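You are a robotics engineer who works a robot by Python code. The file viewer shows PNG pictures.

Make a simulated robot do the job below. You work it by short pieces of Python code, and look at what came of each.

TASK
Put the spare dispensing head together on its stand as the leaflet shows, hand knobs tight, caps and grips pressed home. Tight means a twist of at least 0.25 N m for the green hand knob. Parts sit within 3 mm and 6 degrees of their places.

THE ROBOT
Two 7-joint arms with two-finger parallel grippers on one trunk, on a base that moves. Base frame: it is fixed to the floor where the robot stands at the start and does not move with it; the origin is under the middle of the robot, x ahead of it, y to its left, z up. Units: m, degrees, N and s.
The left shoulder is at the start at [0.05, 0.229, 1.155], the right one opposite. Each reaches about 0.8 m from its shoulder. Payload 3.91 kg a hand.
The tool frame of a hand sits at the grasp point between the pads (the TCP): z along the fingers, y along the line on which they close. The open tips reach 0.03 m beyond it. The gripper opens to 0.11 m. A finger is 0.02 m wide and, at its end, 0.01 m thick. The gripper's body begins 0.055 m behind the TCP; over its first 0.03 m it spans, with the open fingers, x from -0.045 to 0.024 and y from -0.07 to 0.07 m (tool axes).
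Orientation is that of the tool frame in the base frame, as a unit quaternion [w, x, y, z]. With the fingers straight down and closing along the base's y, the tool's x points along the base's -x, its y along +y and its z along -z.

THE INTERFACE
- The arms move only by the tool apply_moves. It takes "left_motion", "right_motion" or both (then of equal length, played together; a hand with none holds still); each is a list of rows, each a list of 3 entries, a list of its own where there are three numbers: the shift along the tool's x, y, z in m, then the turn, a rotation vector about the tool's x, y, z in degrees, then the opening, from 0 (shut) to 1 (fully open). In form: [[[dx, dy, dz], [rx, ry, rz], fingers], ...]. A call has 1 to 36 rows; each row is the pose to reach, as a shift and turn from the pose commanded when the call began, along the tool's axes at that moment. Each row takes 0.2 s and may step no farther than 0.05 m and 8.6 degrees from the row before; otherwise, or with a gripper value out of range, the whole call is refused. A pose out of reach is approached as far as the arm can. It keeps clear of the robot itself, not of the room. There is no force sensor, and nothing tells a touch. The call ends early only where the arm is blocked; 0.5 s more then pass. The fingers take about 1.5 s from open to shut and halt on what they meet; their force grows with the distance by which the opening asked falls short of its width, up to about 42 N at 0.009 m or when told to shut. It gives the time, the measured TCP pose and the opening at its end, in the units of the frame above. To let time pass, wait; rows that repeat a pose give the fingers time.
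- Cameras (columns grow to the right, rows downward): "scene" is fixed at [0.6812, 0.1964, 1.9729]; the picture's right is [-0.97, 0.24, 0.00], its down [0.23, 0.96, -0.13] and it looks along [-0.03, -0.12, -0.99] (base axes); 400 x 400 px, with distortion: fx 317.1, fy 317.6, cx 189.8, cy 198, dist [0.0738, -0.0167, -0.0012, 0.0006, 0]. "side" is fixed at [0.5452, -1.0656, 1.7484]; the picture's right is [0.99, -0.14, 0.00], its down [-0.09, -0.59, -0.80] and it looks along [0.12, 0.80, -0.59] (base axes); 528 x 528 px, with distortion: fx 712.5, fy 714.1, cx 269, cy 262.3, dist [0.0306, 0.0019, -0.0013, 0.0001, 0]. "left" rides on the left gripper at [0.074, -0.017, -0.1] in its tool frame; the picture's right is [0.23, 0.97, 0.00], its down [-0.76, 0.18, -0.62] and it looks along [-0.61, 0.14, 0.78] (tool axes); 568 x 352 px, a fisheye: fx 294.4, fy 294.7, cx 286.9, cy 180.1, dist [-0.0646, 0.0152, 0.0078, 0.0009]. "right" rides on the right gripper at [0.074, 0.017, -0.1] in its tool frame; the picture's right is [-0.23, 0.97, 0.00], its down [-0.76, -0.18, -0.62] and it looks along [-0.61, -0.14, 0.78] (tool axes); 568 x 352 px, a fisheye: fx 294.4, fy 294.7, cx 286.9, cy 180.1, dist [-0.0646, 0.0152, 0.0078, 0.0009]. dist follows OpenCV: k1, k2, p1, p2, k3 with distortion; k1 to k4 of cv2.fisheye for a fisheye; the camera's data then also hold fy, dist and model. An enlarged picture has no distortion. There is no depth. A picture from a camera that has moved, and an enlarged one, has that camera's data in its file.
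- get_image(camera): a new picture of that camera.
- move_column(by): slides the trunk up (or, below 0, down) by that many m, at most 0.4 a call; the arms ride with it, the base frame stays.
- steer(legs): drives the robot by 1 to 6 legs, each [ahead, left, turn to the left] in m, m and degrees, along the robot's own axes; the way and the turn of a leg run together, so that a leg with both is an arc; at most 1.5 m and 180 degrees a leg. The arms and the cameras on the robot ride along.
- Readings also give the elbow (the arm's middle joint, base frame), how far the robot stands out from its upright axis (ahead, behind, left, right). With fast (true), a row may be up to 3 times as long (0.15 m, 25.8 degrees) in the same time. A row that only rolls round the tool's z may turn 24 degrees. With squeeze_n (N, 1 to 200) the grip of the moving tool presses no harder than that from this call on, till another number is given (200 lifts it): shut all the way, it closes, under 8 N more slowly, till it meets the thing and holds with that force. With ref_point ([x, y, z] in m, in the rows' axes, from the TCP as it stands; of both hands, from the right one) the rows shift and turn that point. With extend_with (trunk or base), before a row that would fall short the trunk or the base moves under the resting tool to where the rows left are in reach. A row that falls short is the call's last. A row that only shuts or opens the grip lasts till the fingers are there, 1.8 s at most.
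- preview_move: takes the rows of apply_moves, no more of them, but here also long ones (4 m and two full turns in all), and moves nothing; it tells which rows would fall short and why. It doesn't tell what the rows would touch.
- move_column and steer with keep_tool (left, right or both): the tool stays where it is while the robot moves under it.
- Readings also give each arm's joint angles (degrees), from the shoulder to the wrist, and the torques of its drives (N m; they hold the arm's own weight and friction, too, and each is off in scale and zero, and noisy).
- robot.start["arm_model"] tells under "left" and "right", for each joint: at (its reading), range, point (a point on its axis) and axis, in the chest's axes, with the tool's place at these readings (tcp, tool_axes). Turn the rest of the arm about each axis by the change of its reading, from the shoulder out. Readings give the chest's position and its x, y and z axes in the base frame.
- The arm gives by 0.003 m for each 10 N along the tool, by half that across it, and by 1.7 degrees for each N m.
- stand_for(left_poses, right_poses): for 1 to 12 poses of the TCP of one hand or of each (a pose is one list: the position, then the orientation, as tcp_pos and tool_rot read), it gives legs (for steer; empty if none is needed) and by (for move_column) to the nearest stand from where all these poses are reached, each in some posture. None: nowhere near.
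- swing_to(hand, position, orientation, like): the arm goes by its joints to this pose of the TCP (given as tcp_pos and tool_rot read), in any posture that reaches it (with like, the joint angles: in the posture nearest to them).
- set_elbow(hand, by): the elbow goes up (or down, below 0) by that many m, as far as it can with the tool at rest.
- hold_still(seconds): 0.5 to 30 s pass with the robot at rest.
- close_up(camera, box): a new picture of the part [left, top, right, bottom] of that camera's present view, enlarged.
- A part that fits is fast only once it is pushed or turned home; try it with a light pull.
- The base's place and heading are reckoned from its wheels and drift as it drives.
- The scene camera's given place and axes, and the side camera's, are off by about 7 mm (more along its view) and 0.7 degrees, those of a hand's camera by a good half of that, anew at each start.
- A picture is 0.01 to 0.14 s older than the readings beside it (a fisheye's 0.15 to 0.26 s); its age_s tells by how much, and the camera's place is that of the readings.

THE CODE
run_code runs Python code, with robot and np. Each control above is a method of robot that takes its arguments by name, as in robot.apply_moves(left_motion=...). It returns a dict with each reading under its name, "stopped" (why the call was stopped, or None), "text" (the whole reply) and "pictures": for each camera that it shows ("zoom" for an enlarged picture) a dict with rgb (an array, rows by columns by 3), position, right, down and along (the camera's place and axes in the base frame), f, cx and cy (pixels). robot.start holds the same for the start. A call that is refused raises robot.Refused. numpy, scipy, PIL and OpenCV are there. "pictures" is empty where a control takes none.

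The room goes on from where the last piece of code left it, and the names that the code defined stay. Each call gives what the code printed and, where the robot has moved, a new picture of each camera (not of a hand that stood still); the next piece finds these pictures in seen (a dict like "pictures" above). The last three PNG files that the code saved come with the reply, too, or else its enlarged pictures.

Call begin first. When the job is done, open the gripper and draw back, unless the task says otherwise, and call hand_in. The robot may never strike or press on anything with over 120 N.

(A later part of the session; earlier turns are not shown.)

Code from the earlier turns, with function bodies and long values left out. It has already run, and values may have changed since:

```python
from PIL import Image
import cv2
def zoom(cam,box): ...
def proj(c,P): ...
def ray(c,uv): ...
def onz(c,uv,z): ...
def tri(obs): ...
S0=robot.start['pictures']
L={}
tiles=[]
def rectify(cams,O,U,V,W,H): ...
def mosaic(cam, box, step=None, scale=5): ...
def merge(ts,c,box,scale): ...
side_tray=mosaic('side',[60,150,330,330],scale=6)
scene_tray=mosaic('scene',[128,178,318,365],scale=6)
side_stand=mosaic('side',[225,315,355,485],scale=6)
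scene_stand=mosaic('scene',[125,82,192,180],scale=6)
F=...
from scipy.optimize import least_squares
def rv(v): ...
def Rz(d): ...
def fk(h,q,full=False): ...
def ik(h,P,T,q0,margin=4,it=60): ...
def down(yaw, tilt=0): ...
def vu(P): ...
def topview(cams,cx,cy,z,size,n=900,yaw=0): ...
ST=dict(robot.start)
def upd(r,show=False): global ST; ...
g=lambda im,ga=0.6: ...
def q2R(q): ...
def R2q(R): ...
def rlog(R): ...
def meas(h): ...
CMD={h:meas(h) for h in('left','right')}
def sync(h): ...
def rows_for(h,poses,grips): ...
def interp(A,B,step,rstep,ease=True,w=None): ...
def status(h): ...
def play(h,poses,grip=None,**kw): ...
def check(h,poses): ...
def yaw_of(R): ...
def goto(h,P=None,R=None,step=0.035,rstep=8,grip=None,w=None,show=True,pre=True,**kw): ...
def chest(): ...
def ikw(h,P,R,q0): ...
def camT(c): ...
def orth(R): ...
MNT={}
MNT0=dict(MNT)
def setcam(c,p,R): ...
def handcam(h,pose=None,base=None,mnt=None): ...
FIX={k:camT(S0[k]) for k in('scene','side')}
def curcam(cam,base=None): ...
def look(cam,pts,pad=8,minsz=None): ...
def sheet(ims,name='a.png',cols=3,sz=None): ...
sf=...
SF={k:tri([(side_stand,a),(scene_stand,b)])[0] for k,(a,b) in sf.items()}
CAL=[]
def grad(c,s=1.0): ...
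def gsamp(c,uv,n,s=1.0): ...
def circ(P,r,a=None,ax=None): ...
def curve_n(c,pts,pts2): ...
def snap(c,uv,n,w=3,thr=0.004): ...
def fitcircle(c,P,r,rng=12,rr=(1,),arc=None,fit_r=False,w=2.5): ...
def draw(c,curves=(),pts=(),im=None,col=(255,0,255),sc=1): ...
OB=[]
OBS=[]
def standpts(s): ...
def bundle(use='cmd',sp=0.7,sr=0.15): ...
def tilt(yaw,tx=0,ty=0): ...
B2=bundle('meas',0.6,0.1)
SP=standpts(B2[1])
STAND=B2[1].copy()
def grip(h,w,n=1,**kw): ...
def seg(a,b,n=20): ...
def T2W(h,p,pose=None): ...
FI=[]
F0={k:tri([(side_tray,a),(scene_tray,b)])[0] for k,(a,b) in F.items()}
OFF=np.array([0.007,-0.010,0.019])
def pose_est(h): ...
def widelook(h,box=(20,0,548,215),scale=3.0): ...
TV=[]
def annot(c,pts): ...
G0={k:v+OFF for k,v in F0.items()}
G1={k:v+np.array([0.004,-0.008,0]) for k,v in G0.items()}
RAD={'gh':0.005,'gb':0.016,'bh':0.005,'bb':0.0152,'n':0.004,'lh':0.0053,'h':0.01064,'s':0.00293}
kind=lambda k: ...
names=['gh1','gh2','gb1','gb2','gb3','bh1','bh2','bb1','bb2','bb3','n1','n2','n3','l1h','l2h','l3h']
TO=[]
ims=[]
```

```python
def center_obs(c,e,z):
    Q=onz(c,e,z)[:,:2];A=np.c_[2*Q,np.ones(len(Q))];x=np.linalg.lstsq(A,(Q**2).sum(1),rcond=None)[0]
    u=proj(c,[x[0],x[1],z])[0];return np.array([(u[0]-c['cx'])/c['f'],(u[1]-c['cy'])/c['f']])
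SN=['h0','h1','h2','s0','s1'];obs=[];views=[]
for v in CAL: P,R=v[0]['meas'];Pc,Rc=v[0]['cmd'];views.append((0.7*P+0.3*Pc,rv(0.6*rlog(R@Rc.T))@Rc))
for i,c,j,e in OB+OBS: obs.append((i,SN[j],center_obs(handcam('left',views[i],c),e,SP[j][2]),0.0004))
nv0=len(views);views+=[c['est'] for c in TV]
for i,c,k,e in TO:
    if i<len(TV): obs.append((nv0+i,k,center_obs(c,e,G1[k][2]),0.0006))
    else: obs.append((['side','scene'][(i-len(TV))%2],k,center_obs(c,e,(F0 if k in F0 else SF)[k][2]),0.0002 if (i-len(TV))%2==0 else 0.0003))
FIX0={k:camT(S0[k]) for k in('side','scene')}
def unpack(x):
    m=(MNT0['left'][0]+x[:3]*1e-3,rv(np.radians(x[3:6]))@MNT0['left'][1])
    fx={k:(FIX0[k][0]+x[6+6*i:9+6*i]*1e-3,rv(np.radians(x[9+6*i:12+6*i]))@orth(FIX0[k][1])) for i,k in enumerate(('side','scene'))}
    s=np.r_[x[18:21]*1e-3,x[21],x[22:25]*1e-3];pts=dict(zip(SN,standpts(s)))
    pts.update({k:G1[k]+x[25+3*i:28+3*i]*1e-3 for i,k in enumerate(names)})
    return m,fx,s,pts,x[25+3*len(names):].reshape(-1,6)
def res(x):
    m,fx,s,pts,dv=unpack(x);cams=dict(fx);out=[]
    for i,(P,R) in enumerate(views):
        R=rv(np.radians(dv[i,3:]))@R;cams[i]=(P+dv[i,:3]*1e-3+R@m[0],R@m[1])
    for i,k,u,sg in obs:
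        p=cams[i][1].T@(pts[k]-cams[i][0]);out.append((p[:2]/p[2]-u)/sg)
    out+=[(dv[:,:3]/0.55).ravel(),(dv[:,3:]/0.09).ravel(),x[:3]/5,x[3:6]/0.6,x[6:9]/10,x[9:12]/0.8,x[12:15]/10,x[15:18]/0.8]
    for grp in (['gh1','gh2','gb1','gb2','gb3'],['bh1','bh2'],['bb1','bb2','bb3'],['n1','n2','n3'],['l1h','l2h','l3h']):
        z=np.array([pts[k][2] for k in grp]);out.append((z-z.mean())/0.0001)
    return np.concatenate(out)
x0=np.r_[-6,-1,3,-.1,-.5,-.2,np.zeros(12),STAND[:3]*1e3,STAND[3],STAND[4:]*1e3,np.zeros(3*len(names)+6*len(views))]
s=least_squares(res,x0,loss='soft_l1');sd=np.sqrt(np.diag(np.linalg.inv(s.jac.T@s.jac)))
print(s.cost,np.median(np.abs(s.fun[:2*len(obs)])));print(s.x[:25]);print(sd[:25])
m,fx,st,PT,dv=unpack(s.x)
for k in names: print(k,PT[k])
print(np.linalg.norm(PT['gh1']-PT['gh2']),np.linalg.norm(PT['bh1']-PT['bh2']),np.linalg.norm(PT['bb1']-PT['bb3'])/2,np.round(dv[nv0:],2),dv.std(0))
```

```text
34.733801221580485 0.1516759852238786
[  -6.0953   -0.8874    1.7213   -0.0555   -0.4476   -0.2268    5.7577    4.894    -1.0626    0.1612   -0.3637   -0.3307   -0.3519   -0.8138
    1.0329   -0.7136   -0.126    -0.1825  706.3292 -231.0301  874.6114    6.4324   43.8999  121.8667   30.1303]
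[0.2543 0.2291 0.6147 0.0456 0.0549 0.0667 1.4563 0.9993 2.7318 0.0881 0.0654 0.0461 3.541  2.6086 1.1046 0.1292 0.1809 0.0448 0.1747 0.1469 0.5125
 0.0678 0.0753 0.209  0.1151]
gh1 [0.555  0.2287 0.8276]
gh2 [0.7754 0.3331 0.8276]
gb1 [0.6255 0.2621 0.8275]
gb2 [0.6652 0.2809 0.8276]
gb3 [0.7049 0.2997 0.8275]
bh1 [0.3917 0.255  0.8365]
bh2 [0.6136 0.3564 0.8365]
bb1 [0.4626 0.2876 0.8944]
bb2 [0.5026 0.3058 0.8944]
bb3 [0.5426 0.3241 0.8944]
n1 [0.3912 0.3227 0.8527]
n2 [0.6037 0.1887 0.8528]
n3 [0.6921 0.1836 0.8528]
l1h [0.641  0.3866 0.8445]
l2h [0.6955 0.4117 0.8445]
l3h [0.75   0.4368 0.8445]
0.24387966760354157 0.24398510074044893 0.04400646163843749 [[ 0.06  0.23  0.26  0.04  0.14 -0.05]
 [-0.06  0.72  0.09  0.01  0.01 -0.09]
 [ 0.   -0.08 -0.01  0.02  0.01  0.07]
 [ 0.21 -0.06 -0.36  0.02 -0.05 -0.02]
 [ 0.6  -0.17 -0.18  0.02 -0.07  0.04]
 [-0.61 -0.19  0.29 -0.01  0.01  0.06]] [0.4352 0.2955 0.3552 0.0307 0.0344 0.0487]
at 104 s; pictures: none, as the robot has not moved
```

```python
MNT['left']=m;FIX.update(fx);STAND=st.copy();STAND[4:]=[0.044,0.122,0.030];STAND[2]=0.8744;SP=standpts(STAND)
side_tray,side_stand=curcam('side',side_tray),curcam('side',side_stand);scene_tray,scene_stand=curcam('scene',scene_tray),curcam('scene',scene_stand)
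for i,c in enumerate(TV):
    P,R=views[nv0+i];TV[i]=handcam('left',(P+dv[nv0+i,:3]*1e-3,rv(np.radians(dv[nv0+i,3:]))@R),c)
for k,(a,b) in F.items():
    P,e=tri([(side_tray,a),(scene_tray,b)])
    if k not in PT: PT[k]=P
    print(k,P,e)
def elev(c,P,half=0.03,z0=0.815,z1=0.93,ppm=7,grid=True,yaw=None):
    # picture rectified on the vertical plane through P that faces the camera, with a mm grid
    d=np.array(P)-c['position'];d[2]=0;d/=np.linalg.norm(d);e=np.array([d[1],-d[0],0])
    if yaw is not None: e=Rz(yaw)[:,0]
    W=int(2*half*1e3*ppm);H=int((z1-z0)*1e3*ppm)
    im=g(rectify([c],np.array([P[0],P[1],z1])-e*half,e*2*half,np.array([0,0,z0-z1]),W,H),0.8)
    for z in np.arange(np.ceil(z0*200)/200,z1,0.005):
        y=int((z1-z)*1e3*ppm);big=abs(z*100-round(z*100))<1e-6
        cv2.line(im,(0,y),(14 if big else 7,y),(255,255,0));cv2.line(im,(W//2-3,y),(W//2+3,y),(255,255,0))
        if big: cv2.putText(im,'%d'%round(z*1e3),(16,y+4),0,0.4,(255,255,0))
    for x in np.arange(-100,101,5):
        u=int(W/2+x*ppm);cv2.line(im,(u,H-1),(u,H-(14 if x%10==0 else 7)),(255,255,0))
    return im
Image.fromarray(np.hstack([elev(side_tray,PT[k],half=h) for k,h in [('n3',0.025),('p1',0.025),('k1',0.04),('c2',0.02),('g1',0.02),('l1t',0.04)]])).save('a.png')
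Image.fromarray(rectify(tiles,L['TL']+(L['BL']-L['TL'])*0.40+(L['TR']-L['TL'])*0.48,(L['TR']-L['TL'])*0.52,(L['BL']-L['TL'])*0.60,1400,1212)).save('b.png')
```

```text
gh1 [0.5549 0.2291 0.8273] [0.0, 0.0]
gh2 [0.7754 0.3331 0.8273] [0.0, 0.0]
bh1 [0.3915 0.2553 0.8365] [0.0001, 0.0001]
bh2 [0.6135 0.3563 0.8365] [0.0001, 0.0001]
n1 [0.3912 0.3229 0.8523] [0.0, 0.0]
n2 [0.6037 0.189  0.8523] [0.0001, 0.0001]
n3 [0.6921 0.1834 0.8526] [0.0001, 0.0001]
p1 [0.5159 0.0773 0.9186] [0.0006, 0.0006]
p2 [0.7859 0.1962 0.9189] [0.0002, 0.0002]
p3 [0.8339 0.233  0.9195] [0.0002, 0.0002]
k1 [0.4539 0.1477 0.8762] [0.0, 0.0]
k2 [0.5131 0.1753 0.876 ] [0.0002, 0.0002]
l1h [0.641  0.3864 0.8449] [0.0002, 0.0002]
l2h [0.6956 0.412  0.8443] [0.0, 0.0]
l3h [0.75   0.4372 0.8441] [0.0001, 0.0001]
l1t [0.6263 0.4193 0.8939] [0.0001, 0.0001]
l2t [0.6806 0.4444 0.8937] [0.0002, 0.0002]
l3t [0.7352 0.4696 0.8934] [0.0001, 0.0001]
c1 [0.6338 0.1156 0.8421] [0.0001, 0.0001]
c2 [0.6628 0.3454 0.8413] [0.0001, 0.0001]
g1 [0.5976 0.4825 0.8755] [0.0001, 0.0001]
g2 [0.6517 0.507  0.876 ] [0.0004, 0.0004]
g3 [0.7055 0.5312 0.8767] [0.0002, 0.0002]
bb1 [0.4627 0.2873 0.8958] [0.0004, 0.0004]
bb2 [0.5025 0.3058 0.8955] [0.0002, 0.0002]
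bb3 [0.5426 0.324  0.8952] [0.0001, 0.0001]
pintip [0.5146 0.4465 0.836 ] [0.0002, 0.0002]
at 104 s; pictures: b.png
```

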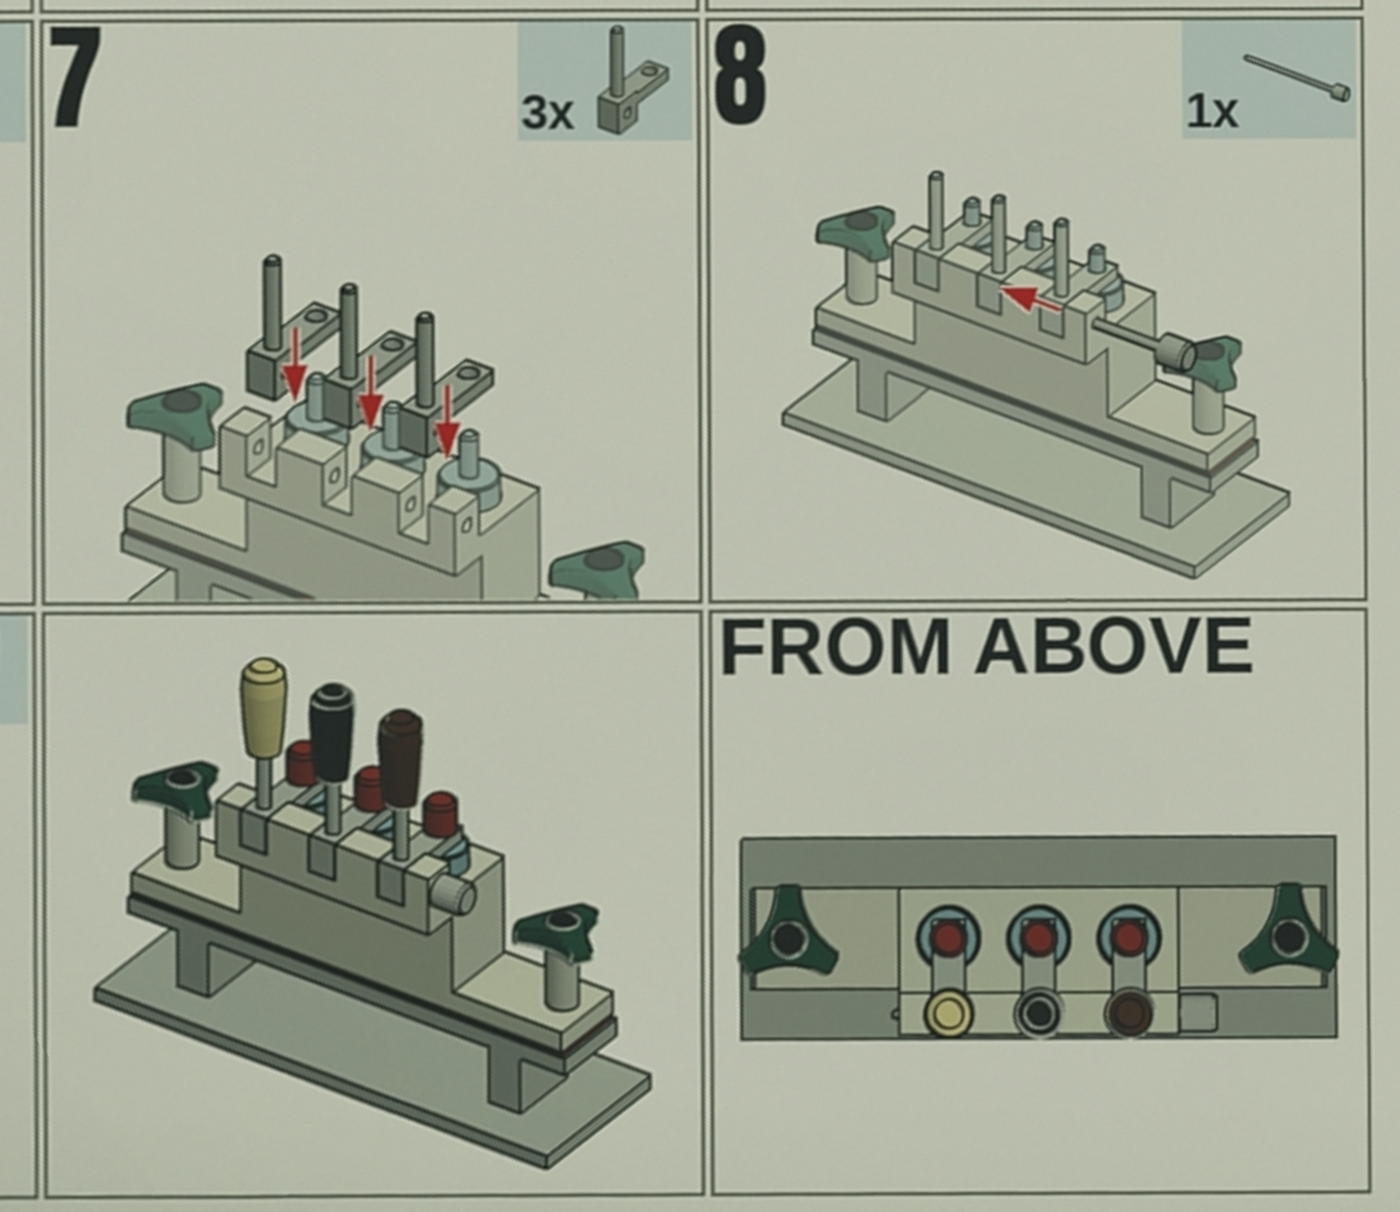

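View /workdir/runs/start0/a.png

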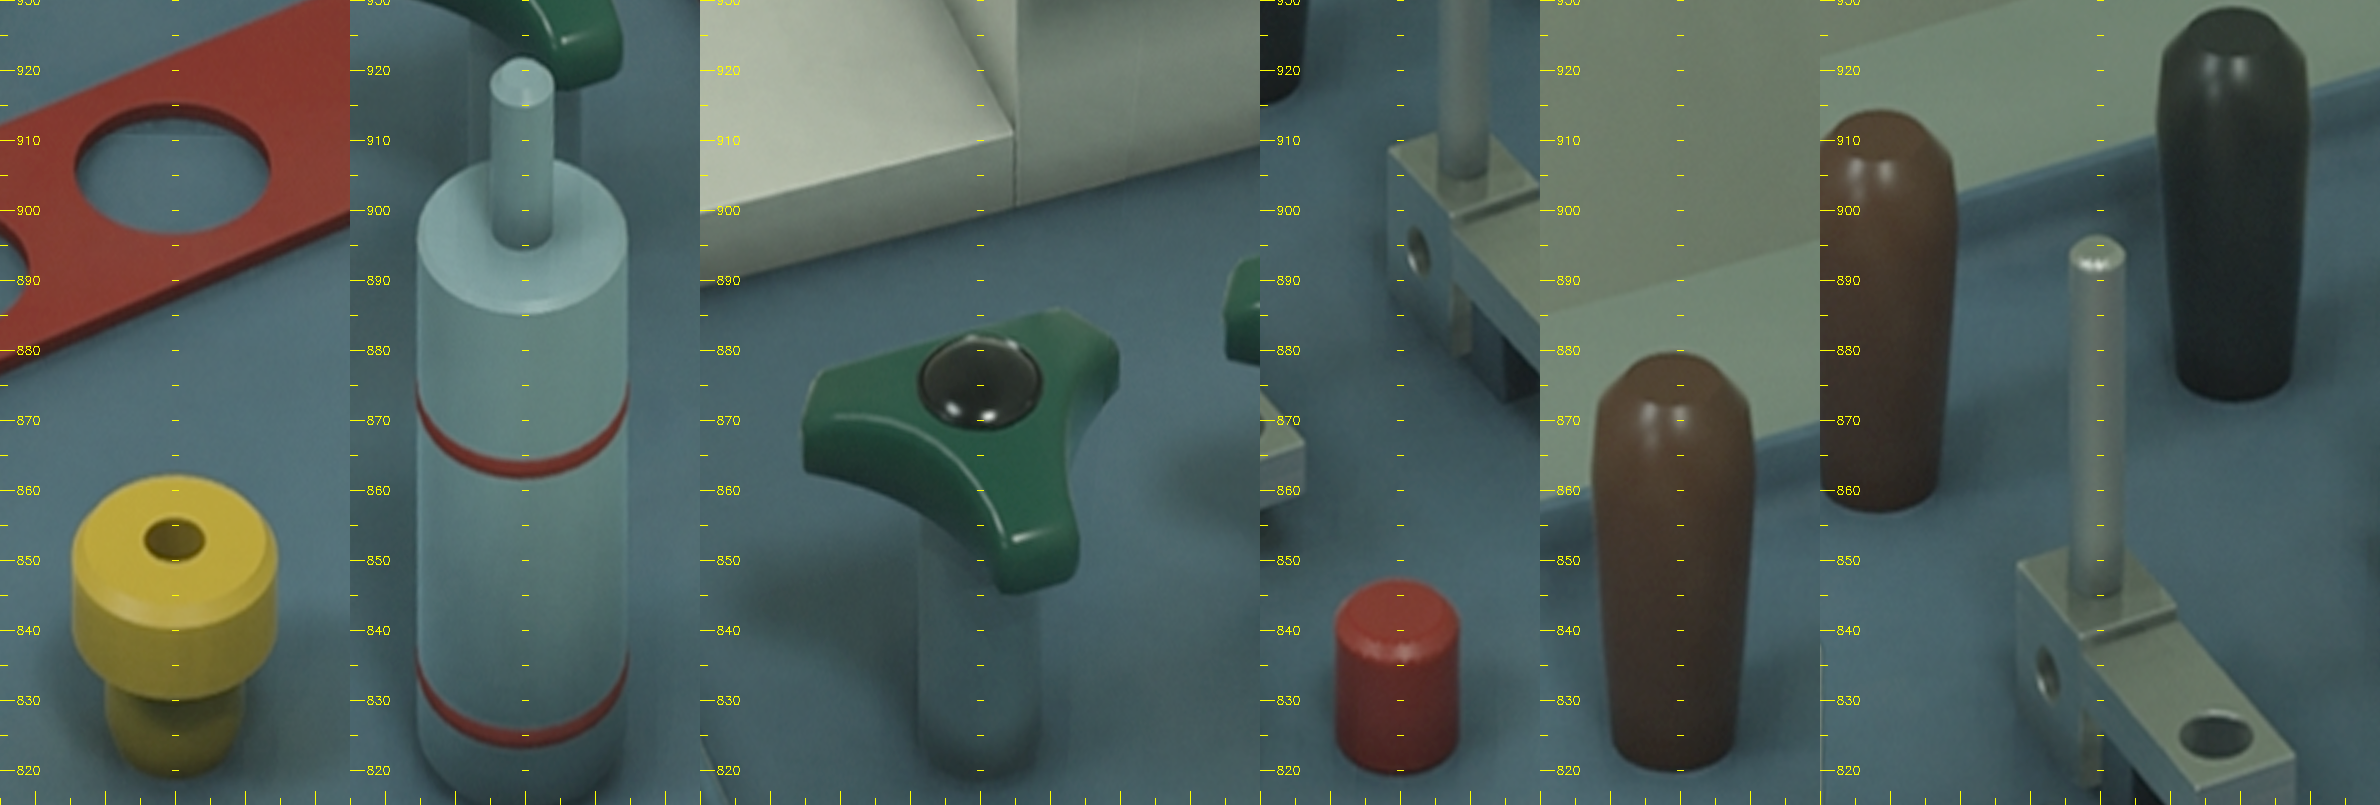

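```python
def Ccirc(P,r,a0=0,a1=360,n=None,ax=None):
    a=np.radians(np.linspace(a0,a1,n or max(8,int(abs(a1-a0)/6)),endpoint=False));return (circ(P,r,a,ax),circ(P,r,a+.01,ax))
def Cseg(a,b,n=None):
    a=np.array(a,float);b=np.array(b,float);p=seg(a,b,n or max(6,int(np.linalg.norm(b-a)/0.001)));return (p,p+(b-a)/np.linalg.norm(b-a)*1e-4)
def Csil(c,a,b,r,r2=None,sides=(-1,1),n=None):
    a=np.array(a,float);b=np.array(b,float);ax=(b-a)/np.linalg.norm(b-a);r2=r if r2 is None else r2
    v=c['position']-a;v-=ax*(v@ax);D=np.linalg.norm(v);v/=D;t=np.cross(ax,v);out=[]
    for s in sides:
        k=r/D;d=v*k+t*s*np.sqrt(1-k*k);out.append(Cseg(a+d*r,b+d*r2,n))
    return out
def xf(x,piv):
    R=rv(np.radians(x[3:6]));return lambda p:(np.array(p)-piv)@R.T+piv+x[:3]*1e-3
def fitmodel(items,piv,free=(0,1),rng=10,ws=(4,2.5,1.5,1.5),x0=None,sig=None,show=True,thr=0.004):
    # items: list of (camera, list of curves); returns x=(dx,dy,dz mm, rx,ry,rz deg) of the model
    piv=np.array(piv,float);x=np.zeros(6) if x0 is None else np.array(x0,float);free=list(free)
    its=[(c,np.vstack([k[0] for k in cu]),np.vstack([k[1] for k in cu])) for c,cu in items]
    sig=np.array([5,5,5,3,3,3.]) if sig is None else np.array(sig,float)
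    def solve(E):
        def f(y):
            z=x.copy();z[free]=y;T=xf(z,piv)
            return np.concatenate([((proj(c,T(p))-e)*n).sum(1) for c,p,e,n in E]+[0.5*y/sig[free]])
        s=least_squares(f,x[free],loss='cauchy',f_scale=0.6);x[free]=s.x;return s
    if rng:
        E=[]
        for c,p,p2 in its:
            T=xf(x,piv);uv,n=curve_n(c,T(p),T(p2));d=np.arange(-rng,rng+.1,1.);D=np.stack(np.meshgrid(d,d),-1).reshape(-1,2)
            k=max(1,len(uv)//150);G=np.sqrt(gsamp(c,uv[None,::k]+D[:,None],np.repeat(n[None,::k],len(D),0),1.5)).mean(1)
            E.append((c,p,uv+D[G.argmax()],n))
        solve(E)
    for w in ws:
        E=[];tot=0
        for c,p,p2 in its:
            T=xf(x,piv);uv,n=curve_n(c,T(p),T(p2));e,ok=snap(c,uv,n,w,thr);tot+=len(ok)
            if ok.any(): E.append((c,p[ok],e,n[ok]))
        s=solve(E)
    r=np.abs(s.fun[:-len(free)]);T=xf(x,piv)
    out=dict(x=x,T=T,P=T(piv),inl=(r<0.8).sum()/tot,mad=np.median(r),ims=[draw(c,[T(p)[::2]]) for c,p,_ in its])
    if show: print('fit',np.round(x,2),'P',out['P'],'inl %.2f mad %.2f'%(out['inl'],out['mad']))
    return out
_n=[0]
def show(ims,cols=3,sz=None):
    _n[0]+=1;sheet(ims,'v%03d.png'%_n[0],cols,sz)
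def save(im):
    _n[0]+=1;Image.fromarray(im).save('v%03d.png'%_n[0])
def hold(t=0.5): upd(robot.hold_still(seconds=t))
def lookm(cam,pts,**kw):
    # picture posed with the best estimate of the real tool pose
    if cam in FIX: return look(cam,pts,**kw)
    c=look(cam,pts,**kw);c['est']=pose_est(cam);return handcam(cam,c['est'],c)
def W2T(pose,P): return (np.array(P)-pose[0])@pose[1]
TRAY=0.8248
def nozzle_curves(c,P):  # P: centre of the top face
    P=np.array(P);return [Ccirc(P,0.0044)]+Csil(c,P-[0,0,0.002],P-[0,0,0.0115],0.0147)
P=PT['n2']
goto('left',[P[0],P[1],0.97],down(115),grip=0.05/0.11)
goto('left',[P[0],P[1],0.895]);hold()
ims=[]
for d in [(0,0),(0.0005,0),(0.0005,0),(0.0005,0),(-0.0005,0),(-0.001,0),(0,0.0005),(0,0.0005),(0,-0.001)]:
    if any(d): goto('left',CMD['left'][0]+[d[0],d[1],0],show=False);hold()
    c=look('left',[P]);f=fitmodel([(c,nozzle_curves(c,P))],P,rng=25,show=False)
    print(d,'true-cmd',np.round(-f['x'][:2],2),'read-cmd',np.round((meas('left')[0]-CMD['left'][0])*1e3,1),round(f['inl'],2))
show(f['ims'])
```

```text
left P[0.6018 0.1897 0.9687] dP(mm)[-1.9  1.  -1.3] dR[ 0.19 -0.12  0.07] w=0.0500 q=[77.0, 109.1, -81.1, 117.0, -88.0, 85.0, -41.4]
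left P[0.6038 0.1877 0.8949] dP(mm)[ 0.1 -1.  -0.1] dR[ 0.19 -0.12 -0.09] w=0.0500 q=[74.4, 106.0, -93.3, 114.8, -94.0, 71.6, -40.4]
(0, 0) true-cmd [-0.27  0.03] read-cmd [ 0.1 -1.2  0. ] 0.85
(0.0005, 0) true-cmd [-0.88  0.13] read-cmd [-0.4 -1.1  0. ] 0.82
(0.0005, 0) true-cmd [-0.57 -0.26] read-cmd [-0.3 -0.1  0. ] 0.86
(0.0005, 0) true-cmd [-1.02 -0.19] read-cmd [-0.8 -0.1  0. ] 0.82
(-0.0005, 0) true-cmd [-0.55 -0.23] read-cmd [-0.3 -0.1  0. ] 0.88
(-0.001, 0) true-cmd [-0.42  0.03] read-cmd [-0.5  0.1  0.7] 0.88
(0, 0.0005) true-cmd [-0.03  0.17] read-cmd [-0.4  0.5 -0.6] 0.62
(0, 0.0005) true-cmd [-0.03 -0.37] read-cmd [-0.4 -0.1 -0.5] 0.6
(0, -0.001) true-cmd [-0.04  0.66] read-cmd [-0.4  1.  -0.5] 0.6
at 115 s; pictures: scene, left, side, v001.png
```

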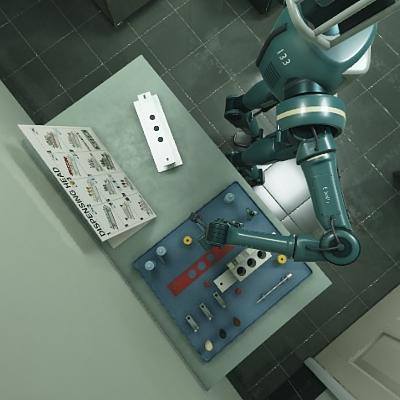

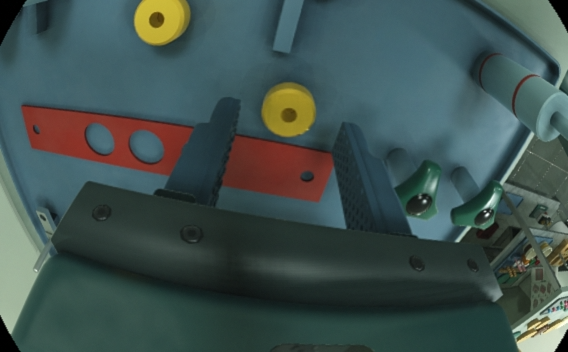

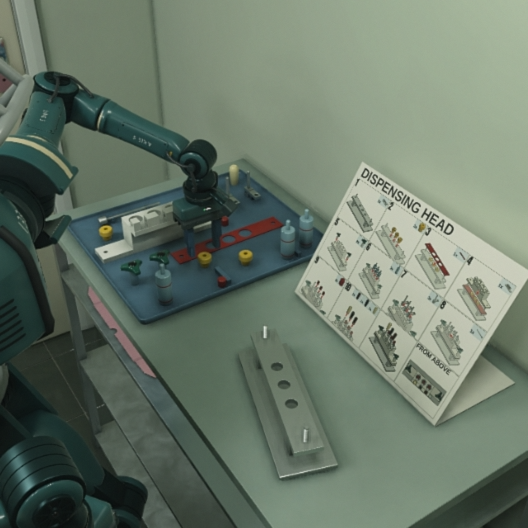

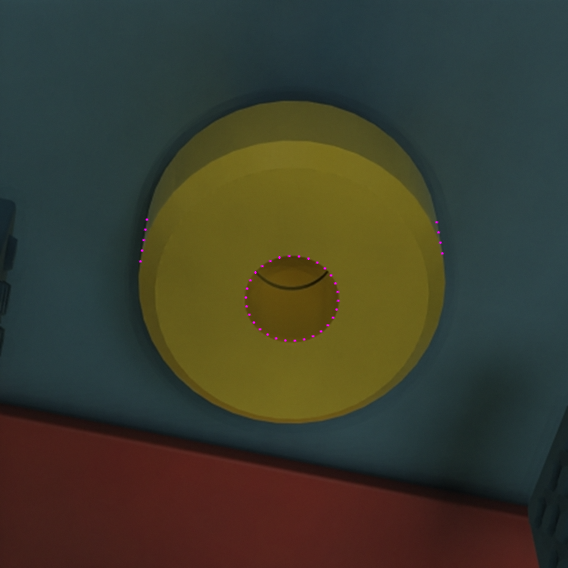

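```python
def az(c,P): d=c['position']-np.array(P);return np.degrees(np.arctan2(d[1],d[0]))
def nozzle_curves(c,P,held=False):
    P=np.array(P);a=az(c,P);s=45 if held else 80
    return [Ccirc(P,0.0044),Ccirc(P-[0,0,0.002],0.0147,a-s,a+s),Ccirc(P-[0,0,0.012],0.0147,a-s,a+s),Ccirc(P-[0,0,0.002],0.0147,a+180-s,a+180+s)]
c=lookm('left',[P]);f=fitmodel([(c,nozzle_curves(c,P))],P,free=(0,1,2));i1=f['ims']
goto('left',[P[0],P[1],0.8727],step=0.012);hold()
c=lookm('left',[P]);f=fitmodel([(c,nozzle_curves(c,P))],P,free=(0,1,2));print('in tool',W2T(c['est'],f['P']));i1+=f['ims']
print(grip('left',0.0,squeeze_n=20));hold();print(status('left'))
goto('left',[P[0],P[1],0.93],step=0.015);hold()
Pn=T2W('left',[0,0,0.020]);c=look('left',[Pn]);f=fitmodel([(c,nozzle_curves(c,Pn,True))],Pn,free=(0,1,2),rng=20);HELD=W2T(CMD['left'],f['P']);print('held',HELD);i1+=f['ims']
show(i1)
```

```text
fit [-0.2   0.15 -0.18  0.    0.    0.  ] P [0.6035 0.1888 0.8526] inl 0.79 mad 0.29
left P[0.6043 0.1901 0.8725] dP(mm)[ 0.6  1.4 -0.2] dR[ 0.19 -0.12 -0.09] w=0.0500 q=[72.3, 104.3, -95.8, 113.4, -95.5, 67.2, -39.7]
fit [ 0.02  1.37 -0.35  0.    0.    0.  ] P [0.6037 0.1901 0.8524] inl 0.62 mad 0.35
in tool [-0.0005  0.0002  0.0202]
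0.0282
left P[0.6043 0.19   0.8727] dP(mm)[0.6 1.3 0. ] dR[ 0.19 -0.12 -0.09] w=0.0282 q=[72.4, 104.3, -95.8, 113.4, -95.5, 67.2, -39.7]
left P[0.6036 0.1884 0.9298] dP(mm)[-0.1 -0.3 -0.2] dR[ 0.19 -0.12 -0.09] w=0.0282 q=[74.6, 107.7, -87.1, 116.1, -91.2, 77.3, -41.0]
fit [-0.21  0.4  -0.31  0.    0.    0.  ] P [0.6035 0.1891 0.9097] inl 0.69 mad 0.43
held [-0.0004  0.      0.0203]
at 121 s; pictures: scene, left, side, v002.png
```

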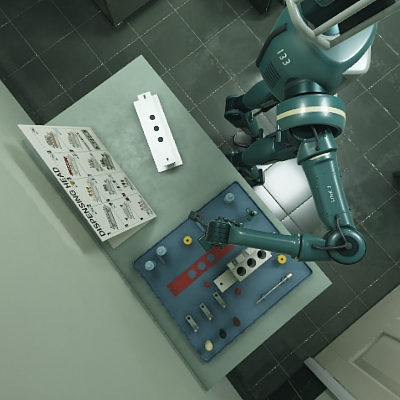

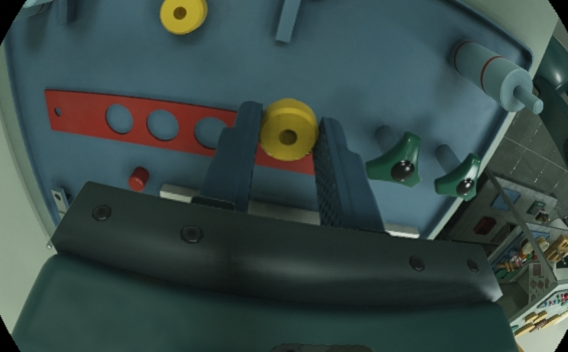

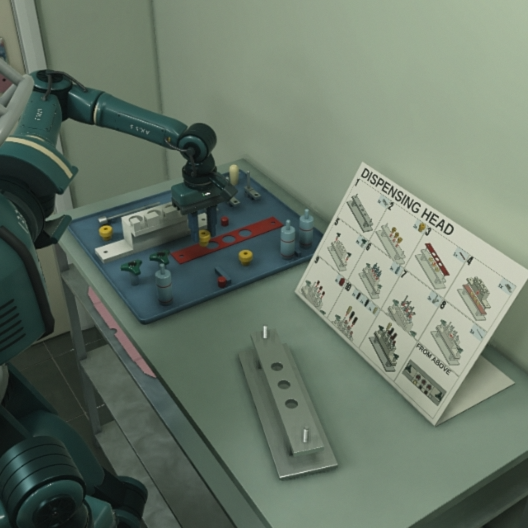

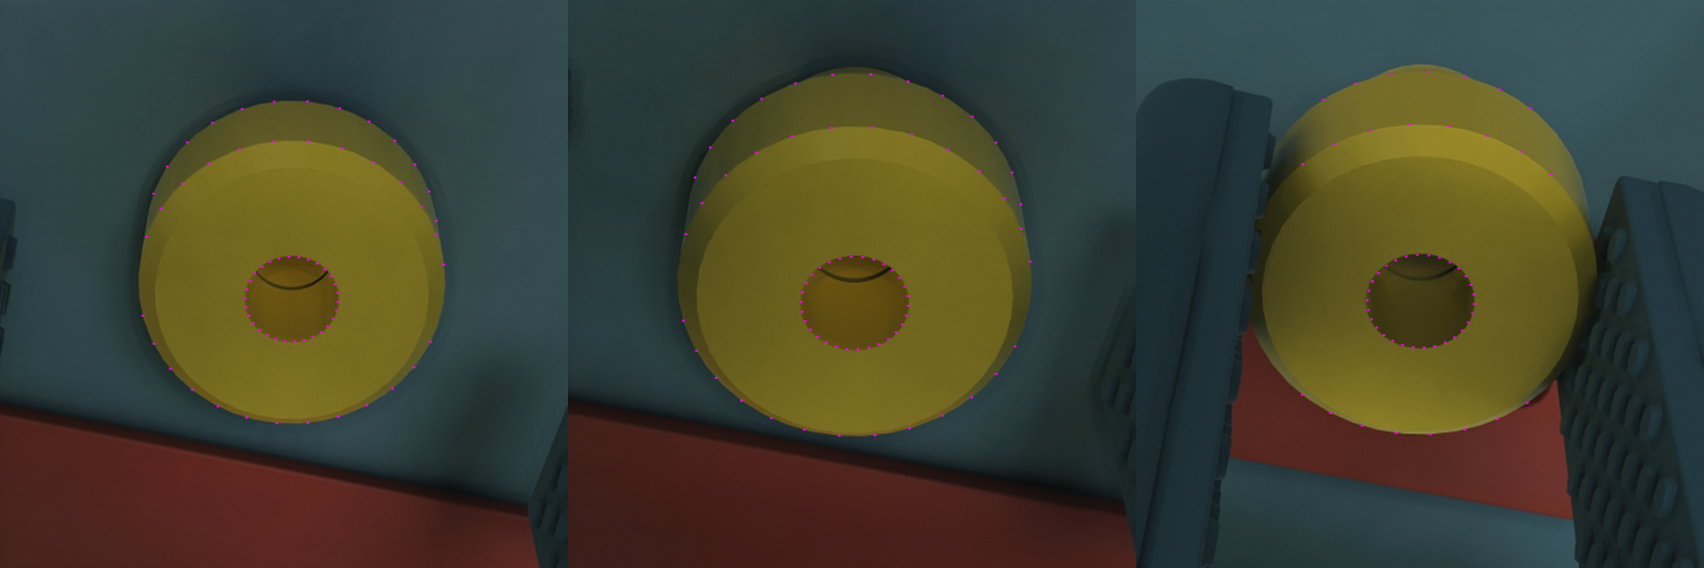

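```python
def SW(a,b,z=0):
    # stand frame: a to the back (+x-ish), b along the stand to the left (+y-ish), z above the top plate
    return STAND[:3]+Rz(STAND[3])@np.array([a,b,z])*1e-3
def WS(P): return (np.array(P)-STAND[:3])@Rz(STAND[3])*1e3
SY=STAND[3]
def locate(items,free=(0,1,2),rng=12,h='left',**kw):
    # items posed by CMD; returns the true tool pose in the stand's frame of reference
    P,R=CMD[h];f=fitmodel(items,P,free=free,rng=rng,show=False,**kw);x=f['x'];Ri=rv(np.radians(x[3:])).T
    f['pose']=(P-Ri@x[:3]*1e-3,Ri@R);return f
def plate_edges(b0,b1,hw=25,z=0): return [Cseg(SW(s*hw,b0,z),SW(s*hw,b1,z),30) for s in(-1,1)]
goto('left',[0.64,0.06,0.99],down(105))
tgt=SW(0,44,0);R=down(SY+90)
goto('left',tgt+[0,0,0.085],R)
goto('left',tgt+[0,0,0.0525],R,step=0.015);hold()
c=look('left',[SW(0,-44),SW(0,44),SW(0,44,30)],pad=25)
f=locate([(c,[Ccirc(SW(0,0),0.0107),Ccirc(SW(0,-44),0.0107)])],free=(0,1,2,5))
print(f['x'],f['inl'],f['mad'],'nozzle top in stand frame',WS(T2W('left',HELD,f['pose'])))
im=draw(c,[f['T'](Ccirc(SW(0,44),0.0107)[0])]+[f['T'](k[0]) for k in plate_edges(-60,60)],im=f['ims'][0],col=(0,255,0))
show([im,look('side',[tgt])])
```

```text
left P[0.6404 0.0593 0.9896] dP(mm)[ 0.4 -0.7 -0.4] dR[ 0.18 -0.14  0.11] w=0.0282 q=[78.1, 88.6, -74.9, 121.8, -88.7, 92.9, -26.3]
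left P[ 0.7    -0.1866  0.9597] dP(mm)[-1.4  0.7  0.3] dR[-0.07 -0.25  0.05] w=0.0282 q=[81.3, 41.4, -81.3, 101.6, -96.1, 94.0, -8.6]
left P[ 0.7008 -0.1874  0.9275] dP(mm)[-0.6 -0.1  0.6] dR[ 0.01 -0.16 -0.11] w=0.0282 q=[79.4, 41.2, -84.5, 100.9, -98.4, 89.9, -8.8]
[ 0.4939 -0.3436  0.144   0.      0.      0.1252] 0.5 0.06271685357257492 nozzle top in stand frame [-0.4712 44.8465 32.0507]
at 127 s; pictures: scene, left, side, v003.png
```

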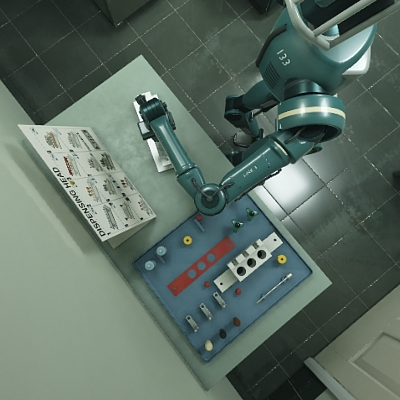

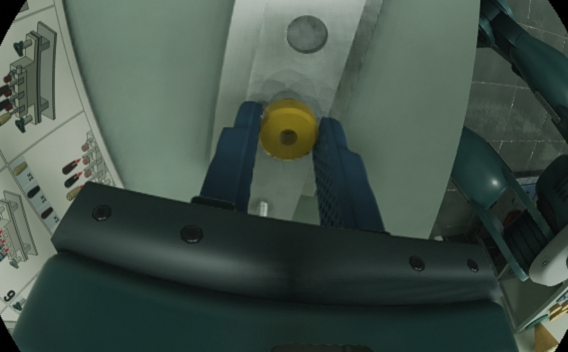

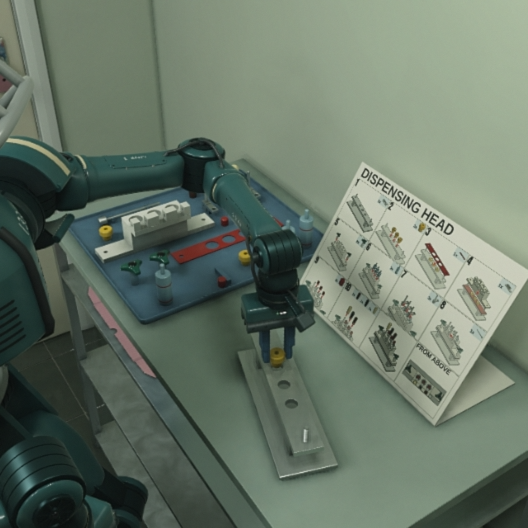

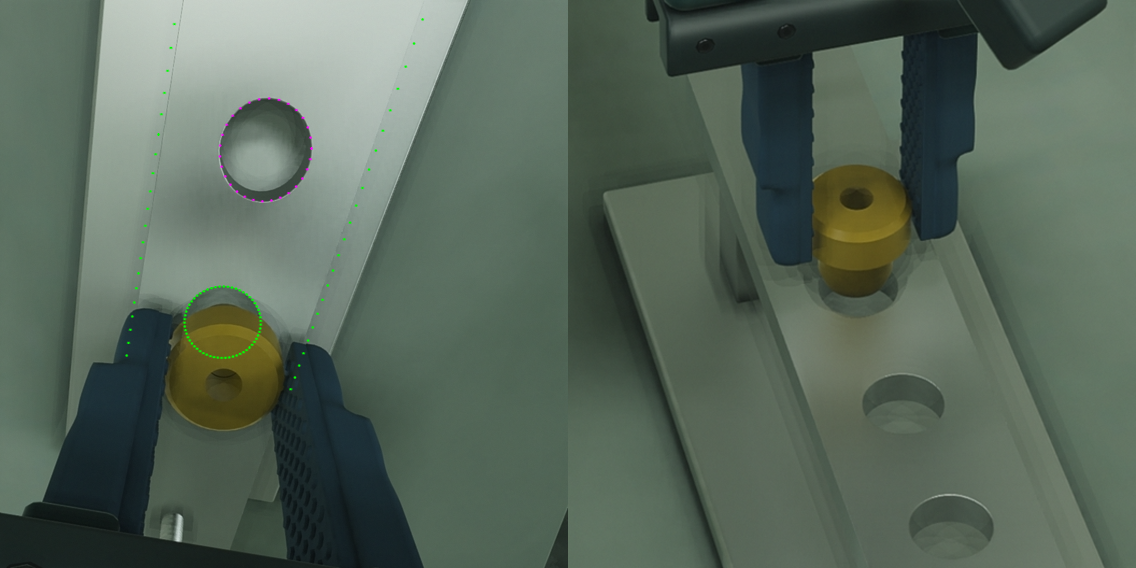

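```python
def nudge(h,d,step=0.004,show=False,wait=0.5,**kw):
    goto(h,CMD[h][0]+np.array(d),step=step,show=show,pre=False,**kw)
    if wait: hold(wait)
def SD(a,b,z=0): return Rz(STAND[3])@np.array([a,b,z])*1e-3
def side_nozzle():
    Pn=T2W('left',HELD);c=look('side',[Pn]);f=fitmodel([(c,nozzle_curves(c,Pn,True))],Pn,rng=8,show=False);print('side:',WS(f['P']),round(f['inl'],2));return f
side_nozzle()
nudge('left',SD(0.5,-0.85,-8));side_nozzle();print(status('left'))
nudge('left',SD(0,0,-12));f=side_nozzle();print(status('left'),ST['left_joint torques'])
c=look('left',[SW(0,0),SW(0,44,12)],pad=25)
f2=locate([(c,[Ccirc(SW(0,0),0.0107)]+plate_edges(-20,25,24))],free=(0,1,2));print(WS(T2W('left',HELD,f2['pose'])),f2['inl'])
show(f['ims']+f2['ims'])
```

```text
side: [-0.5534 45.1647 32.1947] 0.91
side: [ 0.4697 44.0213 24.1947] 0.92
left P[ 0.7015 -0.189   0.9204] dP(mm)[-0.5 -0.9  1.5] dR[ 0.01 -0.16 -0.11] w=0.0282 q=[78.6, 40.8, -84.8, 100.3, -99.1, 89.2, -9.0]
side: [ 0.5297 43.7792 12.1947] 0.97
left P[ 0.7029 -0.1882  0.9067] dP(mm)[ 0.9 -0.1 -0.2] dR[ 0.25 -0.07  0.05] w=0.0282 q=[77.5, 40.5, -85.5, 99.5, -100.1, 88.1, -9.3] [13.77, -0.06, 5.67, 0.48, -0.44, -0.75, 0.01]
[ 0.4253 43.6676 11.9094] 0.775
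at 130 s; pictures: scene, left, side, v004.png
```

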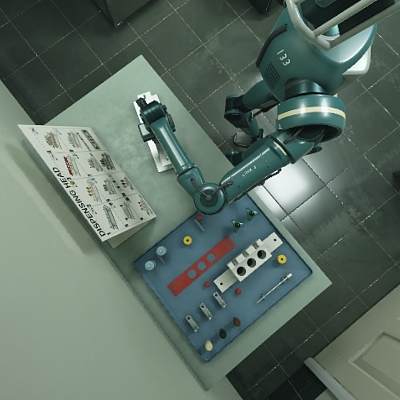

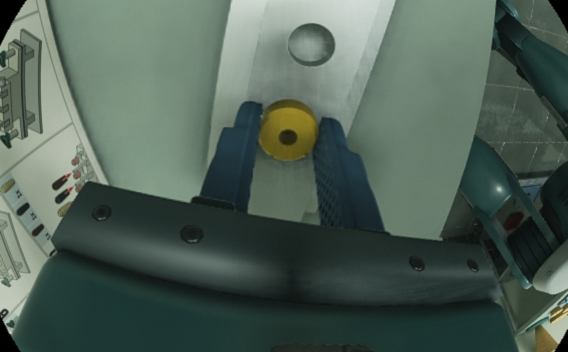

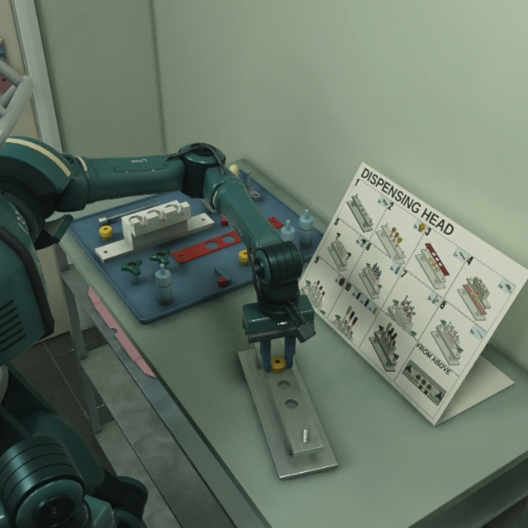

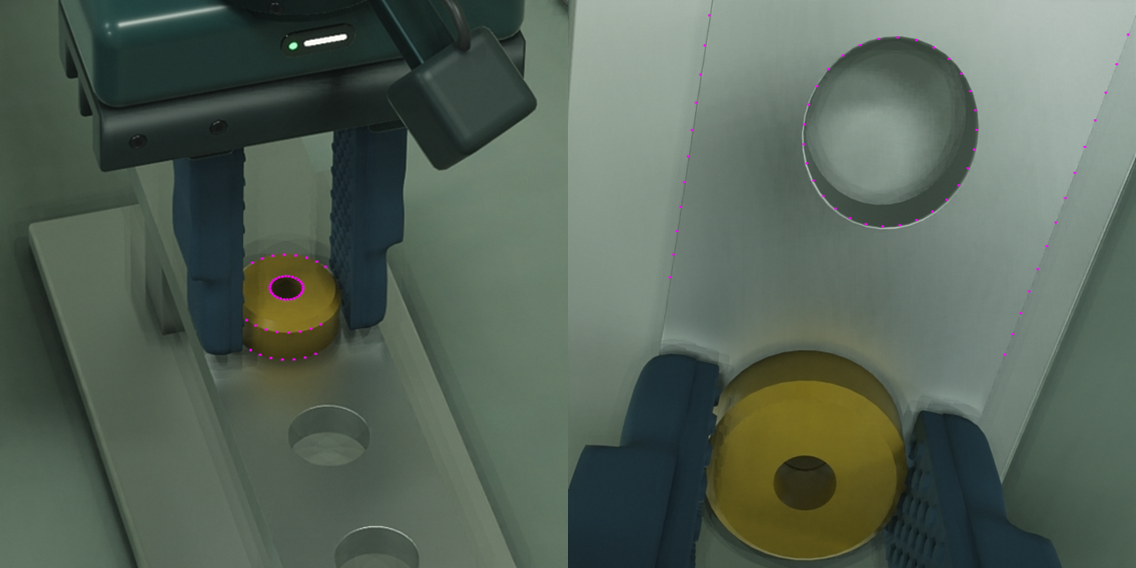

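```python
def release(h,w,up=0.06):
    grip(h,w);goto(h,CMD[h][0]+[0,0,0.02],step=0.008,show=False,pre=False)
    if up>0.02: goto(h,CMD[h][0]+[0,0,up-0.02],show=False)
def pick_nozzle(k,yaw=115):
    global HELD
    P=PT[k];goto('left',[P[0],P[1],0.985],down(yaw),grip=0.046/0.11,show=False)
    goto('left',[P[0],P[1],0.893],step=0.02,show=False);hold()
    c=look('left',[P]);f=fitmodel([(c,nozzle_curves(c,P))],P,free=(0,1,2),rng=25);assert f['inl']>0.45 and np.abs(f['x'][:3]).max()<3
    goto('left',[P[0],P[1],0.8727],step=0.008);hold()
    c=look('left',[P]);f=fitmodel([(c,nozzle_curves(c,P))],P,free=(0,1,2),rng=25);assert f['inl']>0.45
    if np.abs(f['x'][:3]).max()>0.9: nudge('left',f['x'][:3]*1e-3)
    w=grip('left',0.0,squeeze_n=20);print('w',w);assert 0.026<w<0.03
    goto('left',CMD['left'][0]+[0,0,0.03],step=0.01,show=False);goto('left',[P[0],P[1],0.99],show=False);hold()
    Pn=T2W('left',[0,0,0.020]);c=look('left',[Pn]);f=fitmodel([(c,nozzle_curves(c,Pn,True))],Pn,free=(0,1,2),rng=25);HELD=W2T(CMD['left'],f['P']);print('held',HELD);assert f['inl']>0.45
    return f['ims']
def place_nozzle(b):
    R=down(SY+90);goto('left',[0.64,0.06,0.99],down(105),show=False)
    tg=lambda z:SW(0,b,z)-R@HELD
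    goto('left',tg(65),R,show=False);goto('left',tg(32),R,step=0.012,show=False);hold()
    e=WS(side_nozzle()['P'])-[0,b,0];assert np.abs(e[:2]).max()<2.5
    nudge('left',SD(-e[0],-e[1],-8));e=WS(side_nozzle()['P'])-[0,b,0];assert np.abs(e[:2]).max()<1.5
    nudge('left',SD(-e[0]*.5,-e[1]*.5,-12));f=side_nozzle();print(status('left'))
    return f['ims']
release('left',0.04,0.085)
goto('left',[0.66,0.05,0.99],down(105),show=False)
i1=pick_nozzle('n3');i1+=place_nozzle(0);show(i1)
```

```text
fit [-1.02  1.62  1.    0.    0.    0.  ] P [0.6911 0.1852 0.8538] inl 0.83 mad 0.44
left P[0.693  0.1838 0.8718] dP(mm)[ 0.9  0.2 -0.9] dR[0.22 0.13 0.07] w=0.0459 q=[64.6, 89.4, -82.7, 95.8, -92.3, 72.2, -42.7]
fit [-0.21  0.51  0.09  0.    0.    0.  ] P [0.6919 0.1841 0.8528] inl 0.71 mad 0.43
w 0.0283
fit [-0.25  0.44  0.02  0.    0.    0.  ] P [0.6919 0.184  0.97  ] inl 0.70 mad 0.52
held [-0.0005  0.      0.02  ]
side: [ 0.4836 -0.3756 32.    ] 0.86
side: [-0.4742  1.7651 24.    ] 0.9
Traceback (most recent call last):
  File "code27", line 27, in <module>
    i1=pick_nozzle('n3');i1+=place_nozzle(0);show(i1)
                             ~~~~~~~~~~~~^^^
  File "code27", line 22, in place_nozzle
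    nudge('left',SD(-e[0],-e[1],-8));e=WS(side_nozzle()['P'])-[0,b,0];assert np.abs(e[:2]).max()<1.5
                                                                             ^^^^^^^^^^^^^^^^^^^^^^^
AssertionError
at 154 s; pictures: scene, left, side, 383_zoom.png, 391_zoom.png, 394_zoom.png
```

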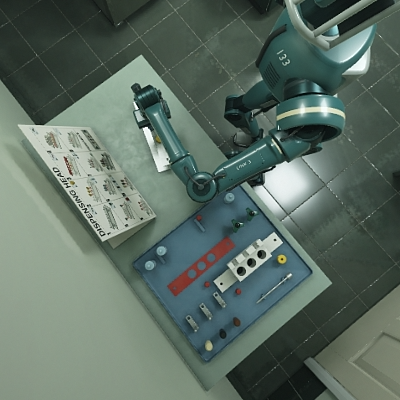

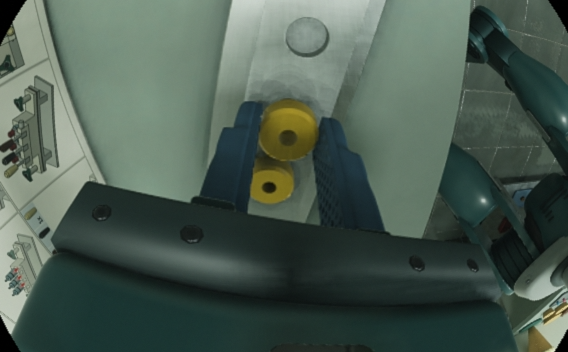

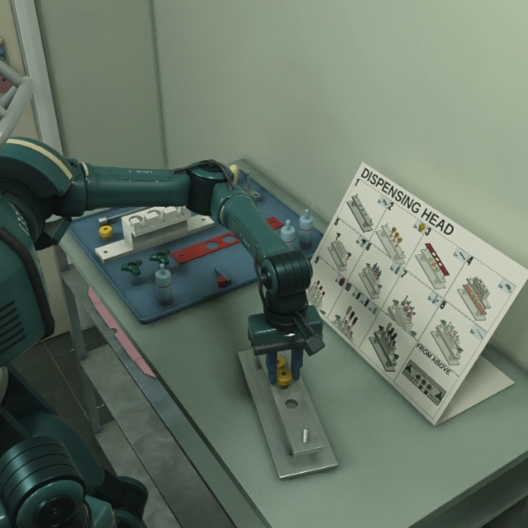

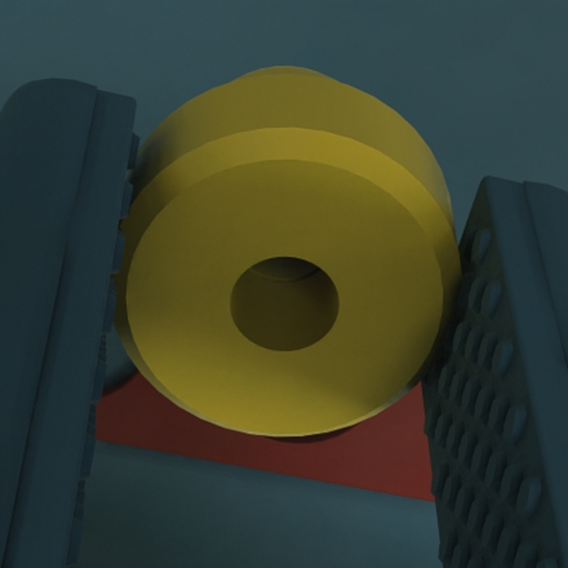

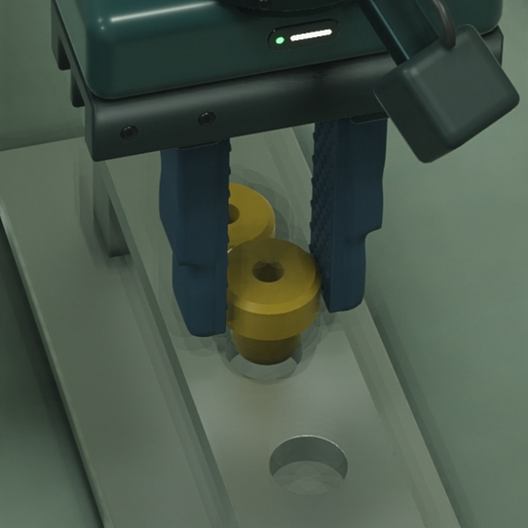

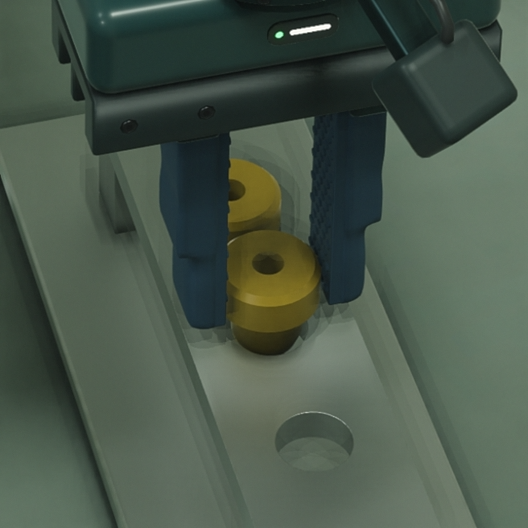

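```python
def locate2(world,held,h='left',free=(0,1,2),rng=10,ws=(4,2.5,1.5,1.5),prior=True,thr=0.004):
    # world: (own hand camera, fixed curves); held: (other camera, curves that ride with the tool), all posed by CMD
    P,R=CMD[h];Pm,Rm=meas(h);xm=np.r_[(Pm-P)*1e3,np.degrees(rlog(Rm@R.T))];x=np.zeros(6);x[:3]=xm[:3]*0.7;x[3:]=xm[3:]*0.5;free=list(free)
    sig=np.array([.6,.6,.6,.15,.15,.15])*(1 if prior else 10)
    def TT(x,inv):
        Q=rv(np.radians(x[3:]));d=x[:3]*1e-3
        return (lambda p:(p-P-d)@Q+P) if inv else (lambda p:(p-P)@Q.T+P+d)
    its=[(c,np.vstack([k[0] for k in cu]),np.vstack([k[1] for k in cu]),inv) for L_,inv in((world,True),(held,False)) for c,cu in L_]
    def solve(E):
        def f(y):
            z=x.copy();z[free]=y
            return np.concatenate([((proj(c,TT(z,inv)(p))-e)*n).sum(1) for c,p,e,n,inv in E]+[0.7*(y-xm[free])/sig[free]])
        s=least_squares(f,x[free],loss='cauchy',f_scale=0.6);x[free]=s.x;return s
    if rng:
        E=[]
        for c,p,p2,inv in its:
            T=TT(x,inv);uv,n=curve_n(c,T(p),T(p2));d=np.arange(-rng,rng+.1,1.);D=np.stack(np.meshgrid(d,d),-1).reshape(-1,2)
            k=max(1,len(uv)//150);G=np.sqrt(gsamp(c,uv[None,::k]+D[:,None],np.repeat(n[None,::k],len(D),0),1.5)).mean(1)
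            E.append((c,p,uv+D[G.argmax()],n,inv))
        solve(E)
    for w in ws:
        E=[]
        for c,p,p2,inv in its:
            T=TT(x,inv);uv,n=curve_n(c,T(p),T(p2));e,ok=snap(c,uv,n,w,thr);E.append((c,p[ok],e.reshape(-1,2),n[ok],inv))
        s=solve(E)
    inl=[round(float((np.abs(((proj(c,TT(x,inv)(p))-e)*n).sum(1))<0.8).sum()/len(it[1])),2) for (c,p,e,n,inv),it in zip(E,its)]
    return dict(x=x,pose=(P+x[:3]*1e-3,rv(np.radians(x[3:]))@R),inl=inl,ims=[draw(c,[TT(x,inv)(p)[::2]]) for c,p,_,inv in its],read=xm)
def where_nozzle(b):
    Pn=T2W('left',HELD);cs=look('side',[Pn]);ch=look('left',[SW(0,b-50),SW(0,b,12)],pad=25)
    cu=plate_edges(b-60,b-15,24)+([Ccirc(SW(0,b-44),0.0107)] if b>-40 else [])
    f=locate2([(ch,cu)],[(cs,nozzle_curves(cs,Pn,True))]);f['e']=WS(T2W('left',HELD,f['pose']))-[0,b,0]
    print('nozzle at',np.round(f['e'],2),f['inl'],'true-cmd',np.round(f['x'][:3],1),'read',np.round(f['read'][:3],1));return f
f=where_nozzle(0);show(f['ims'])
```

```text
nozzle at [-0.89  0.63 25.2 ] [0.46, 0.9] true-cmd [-0.4  0.2  1.2] read [-0.6  0.9  0.9]
at 154 s; pictures: v005.png
```

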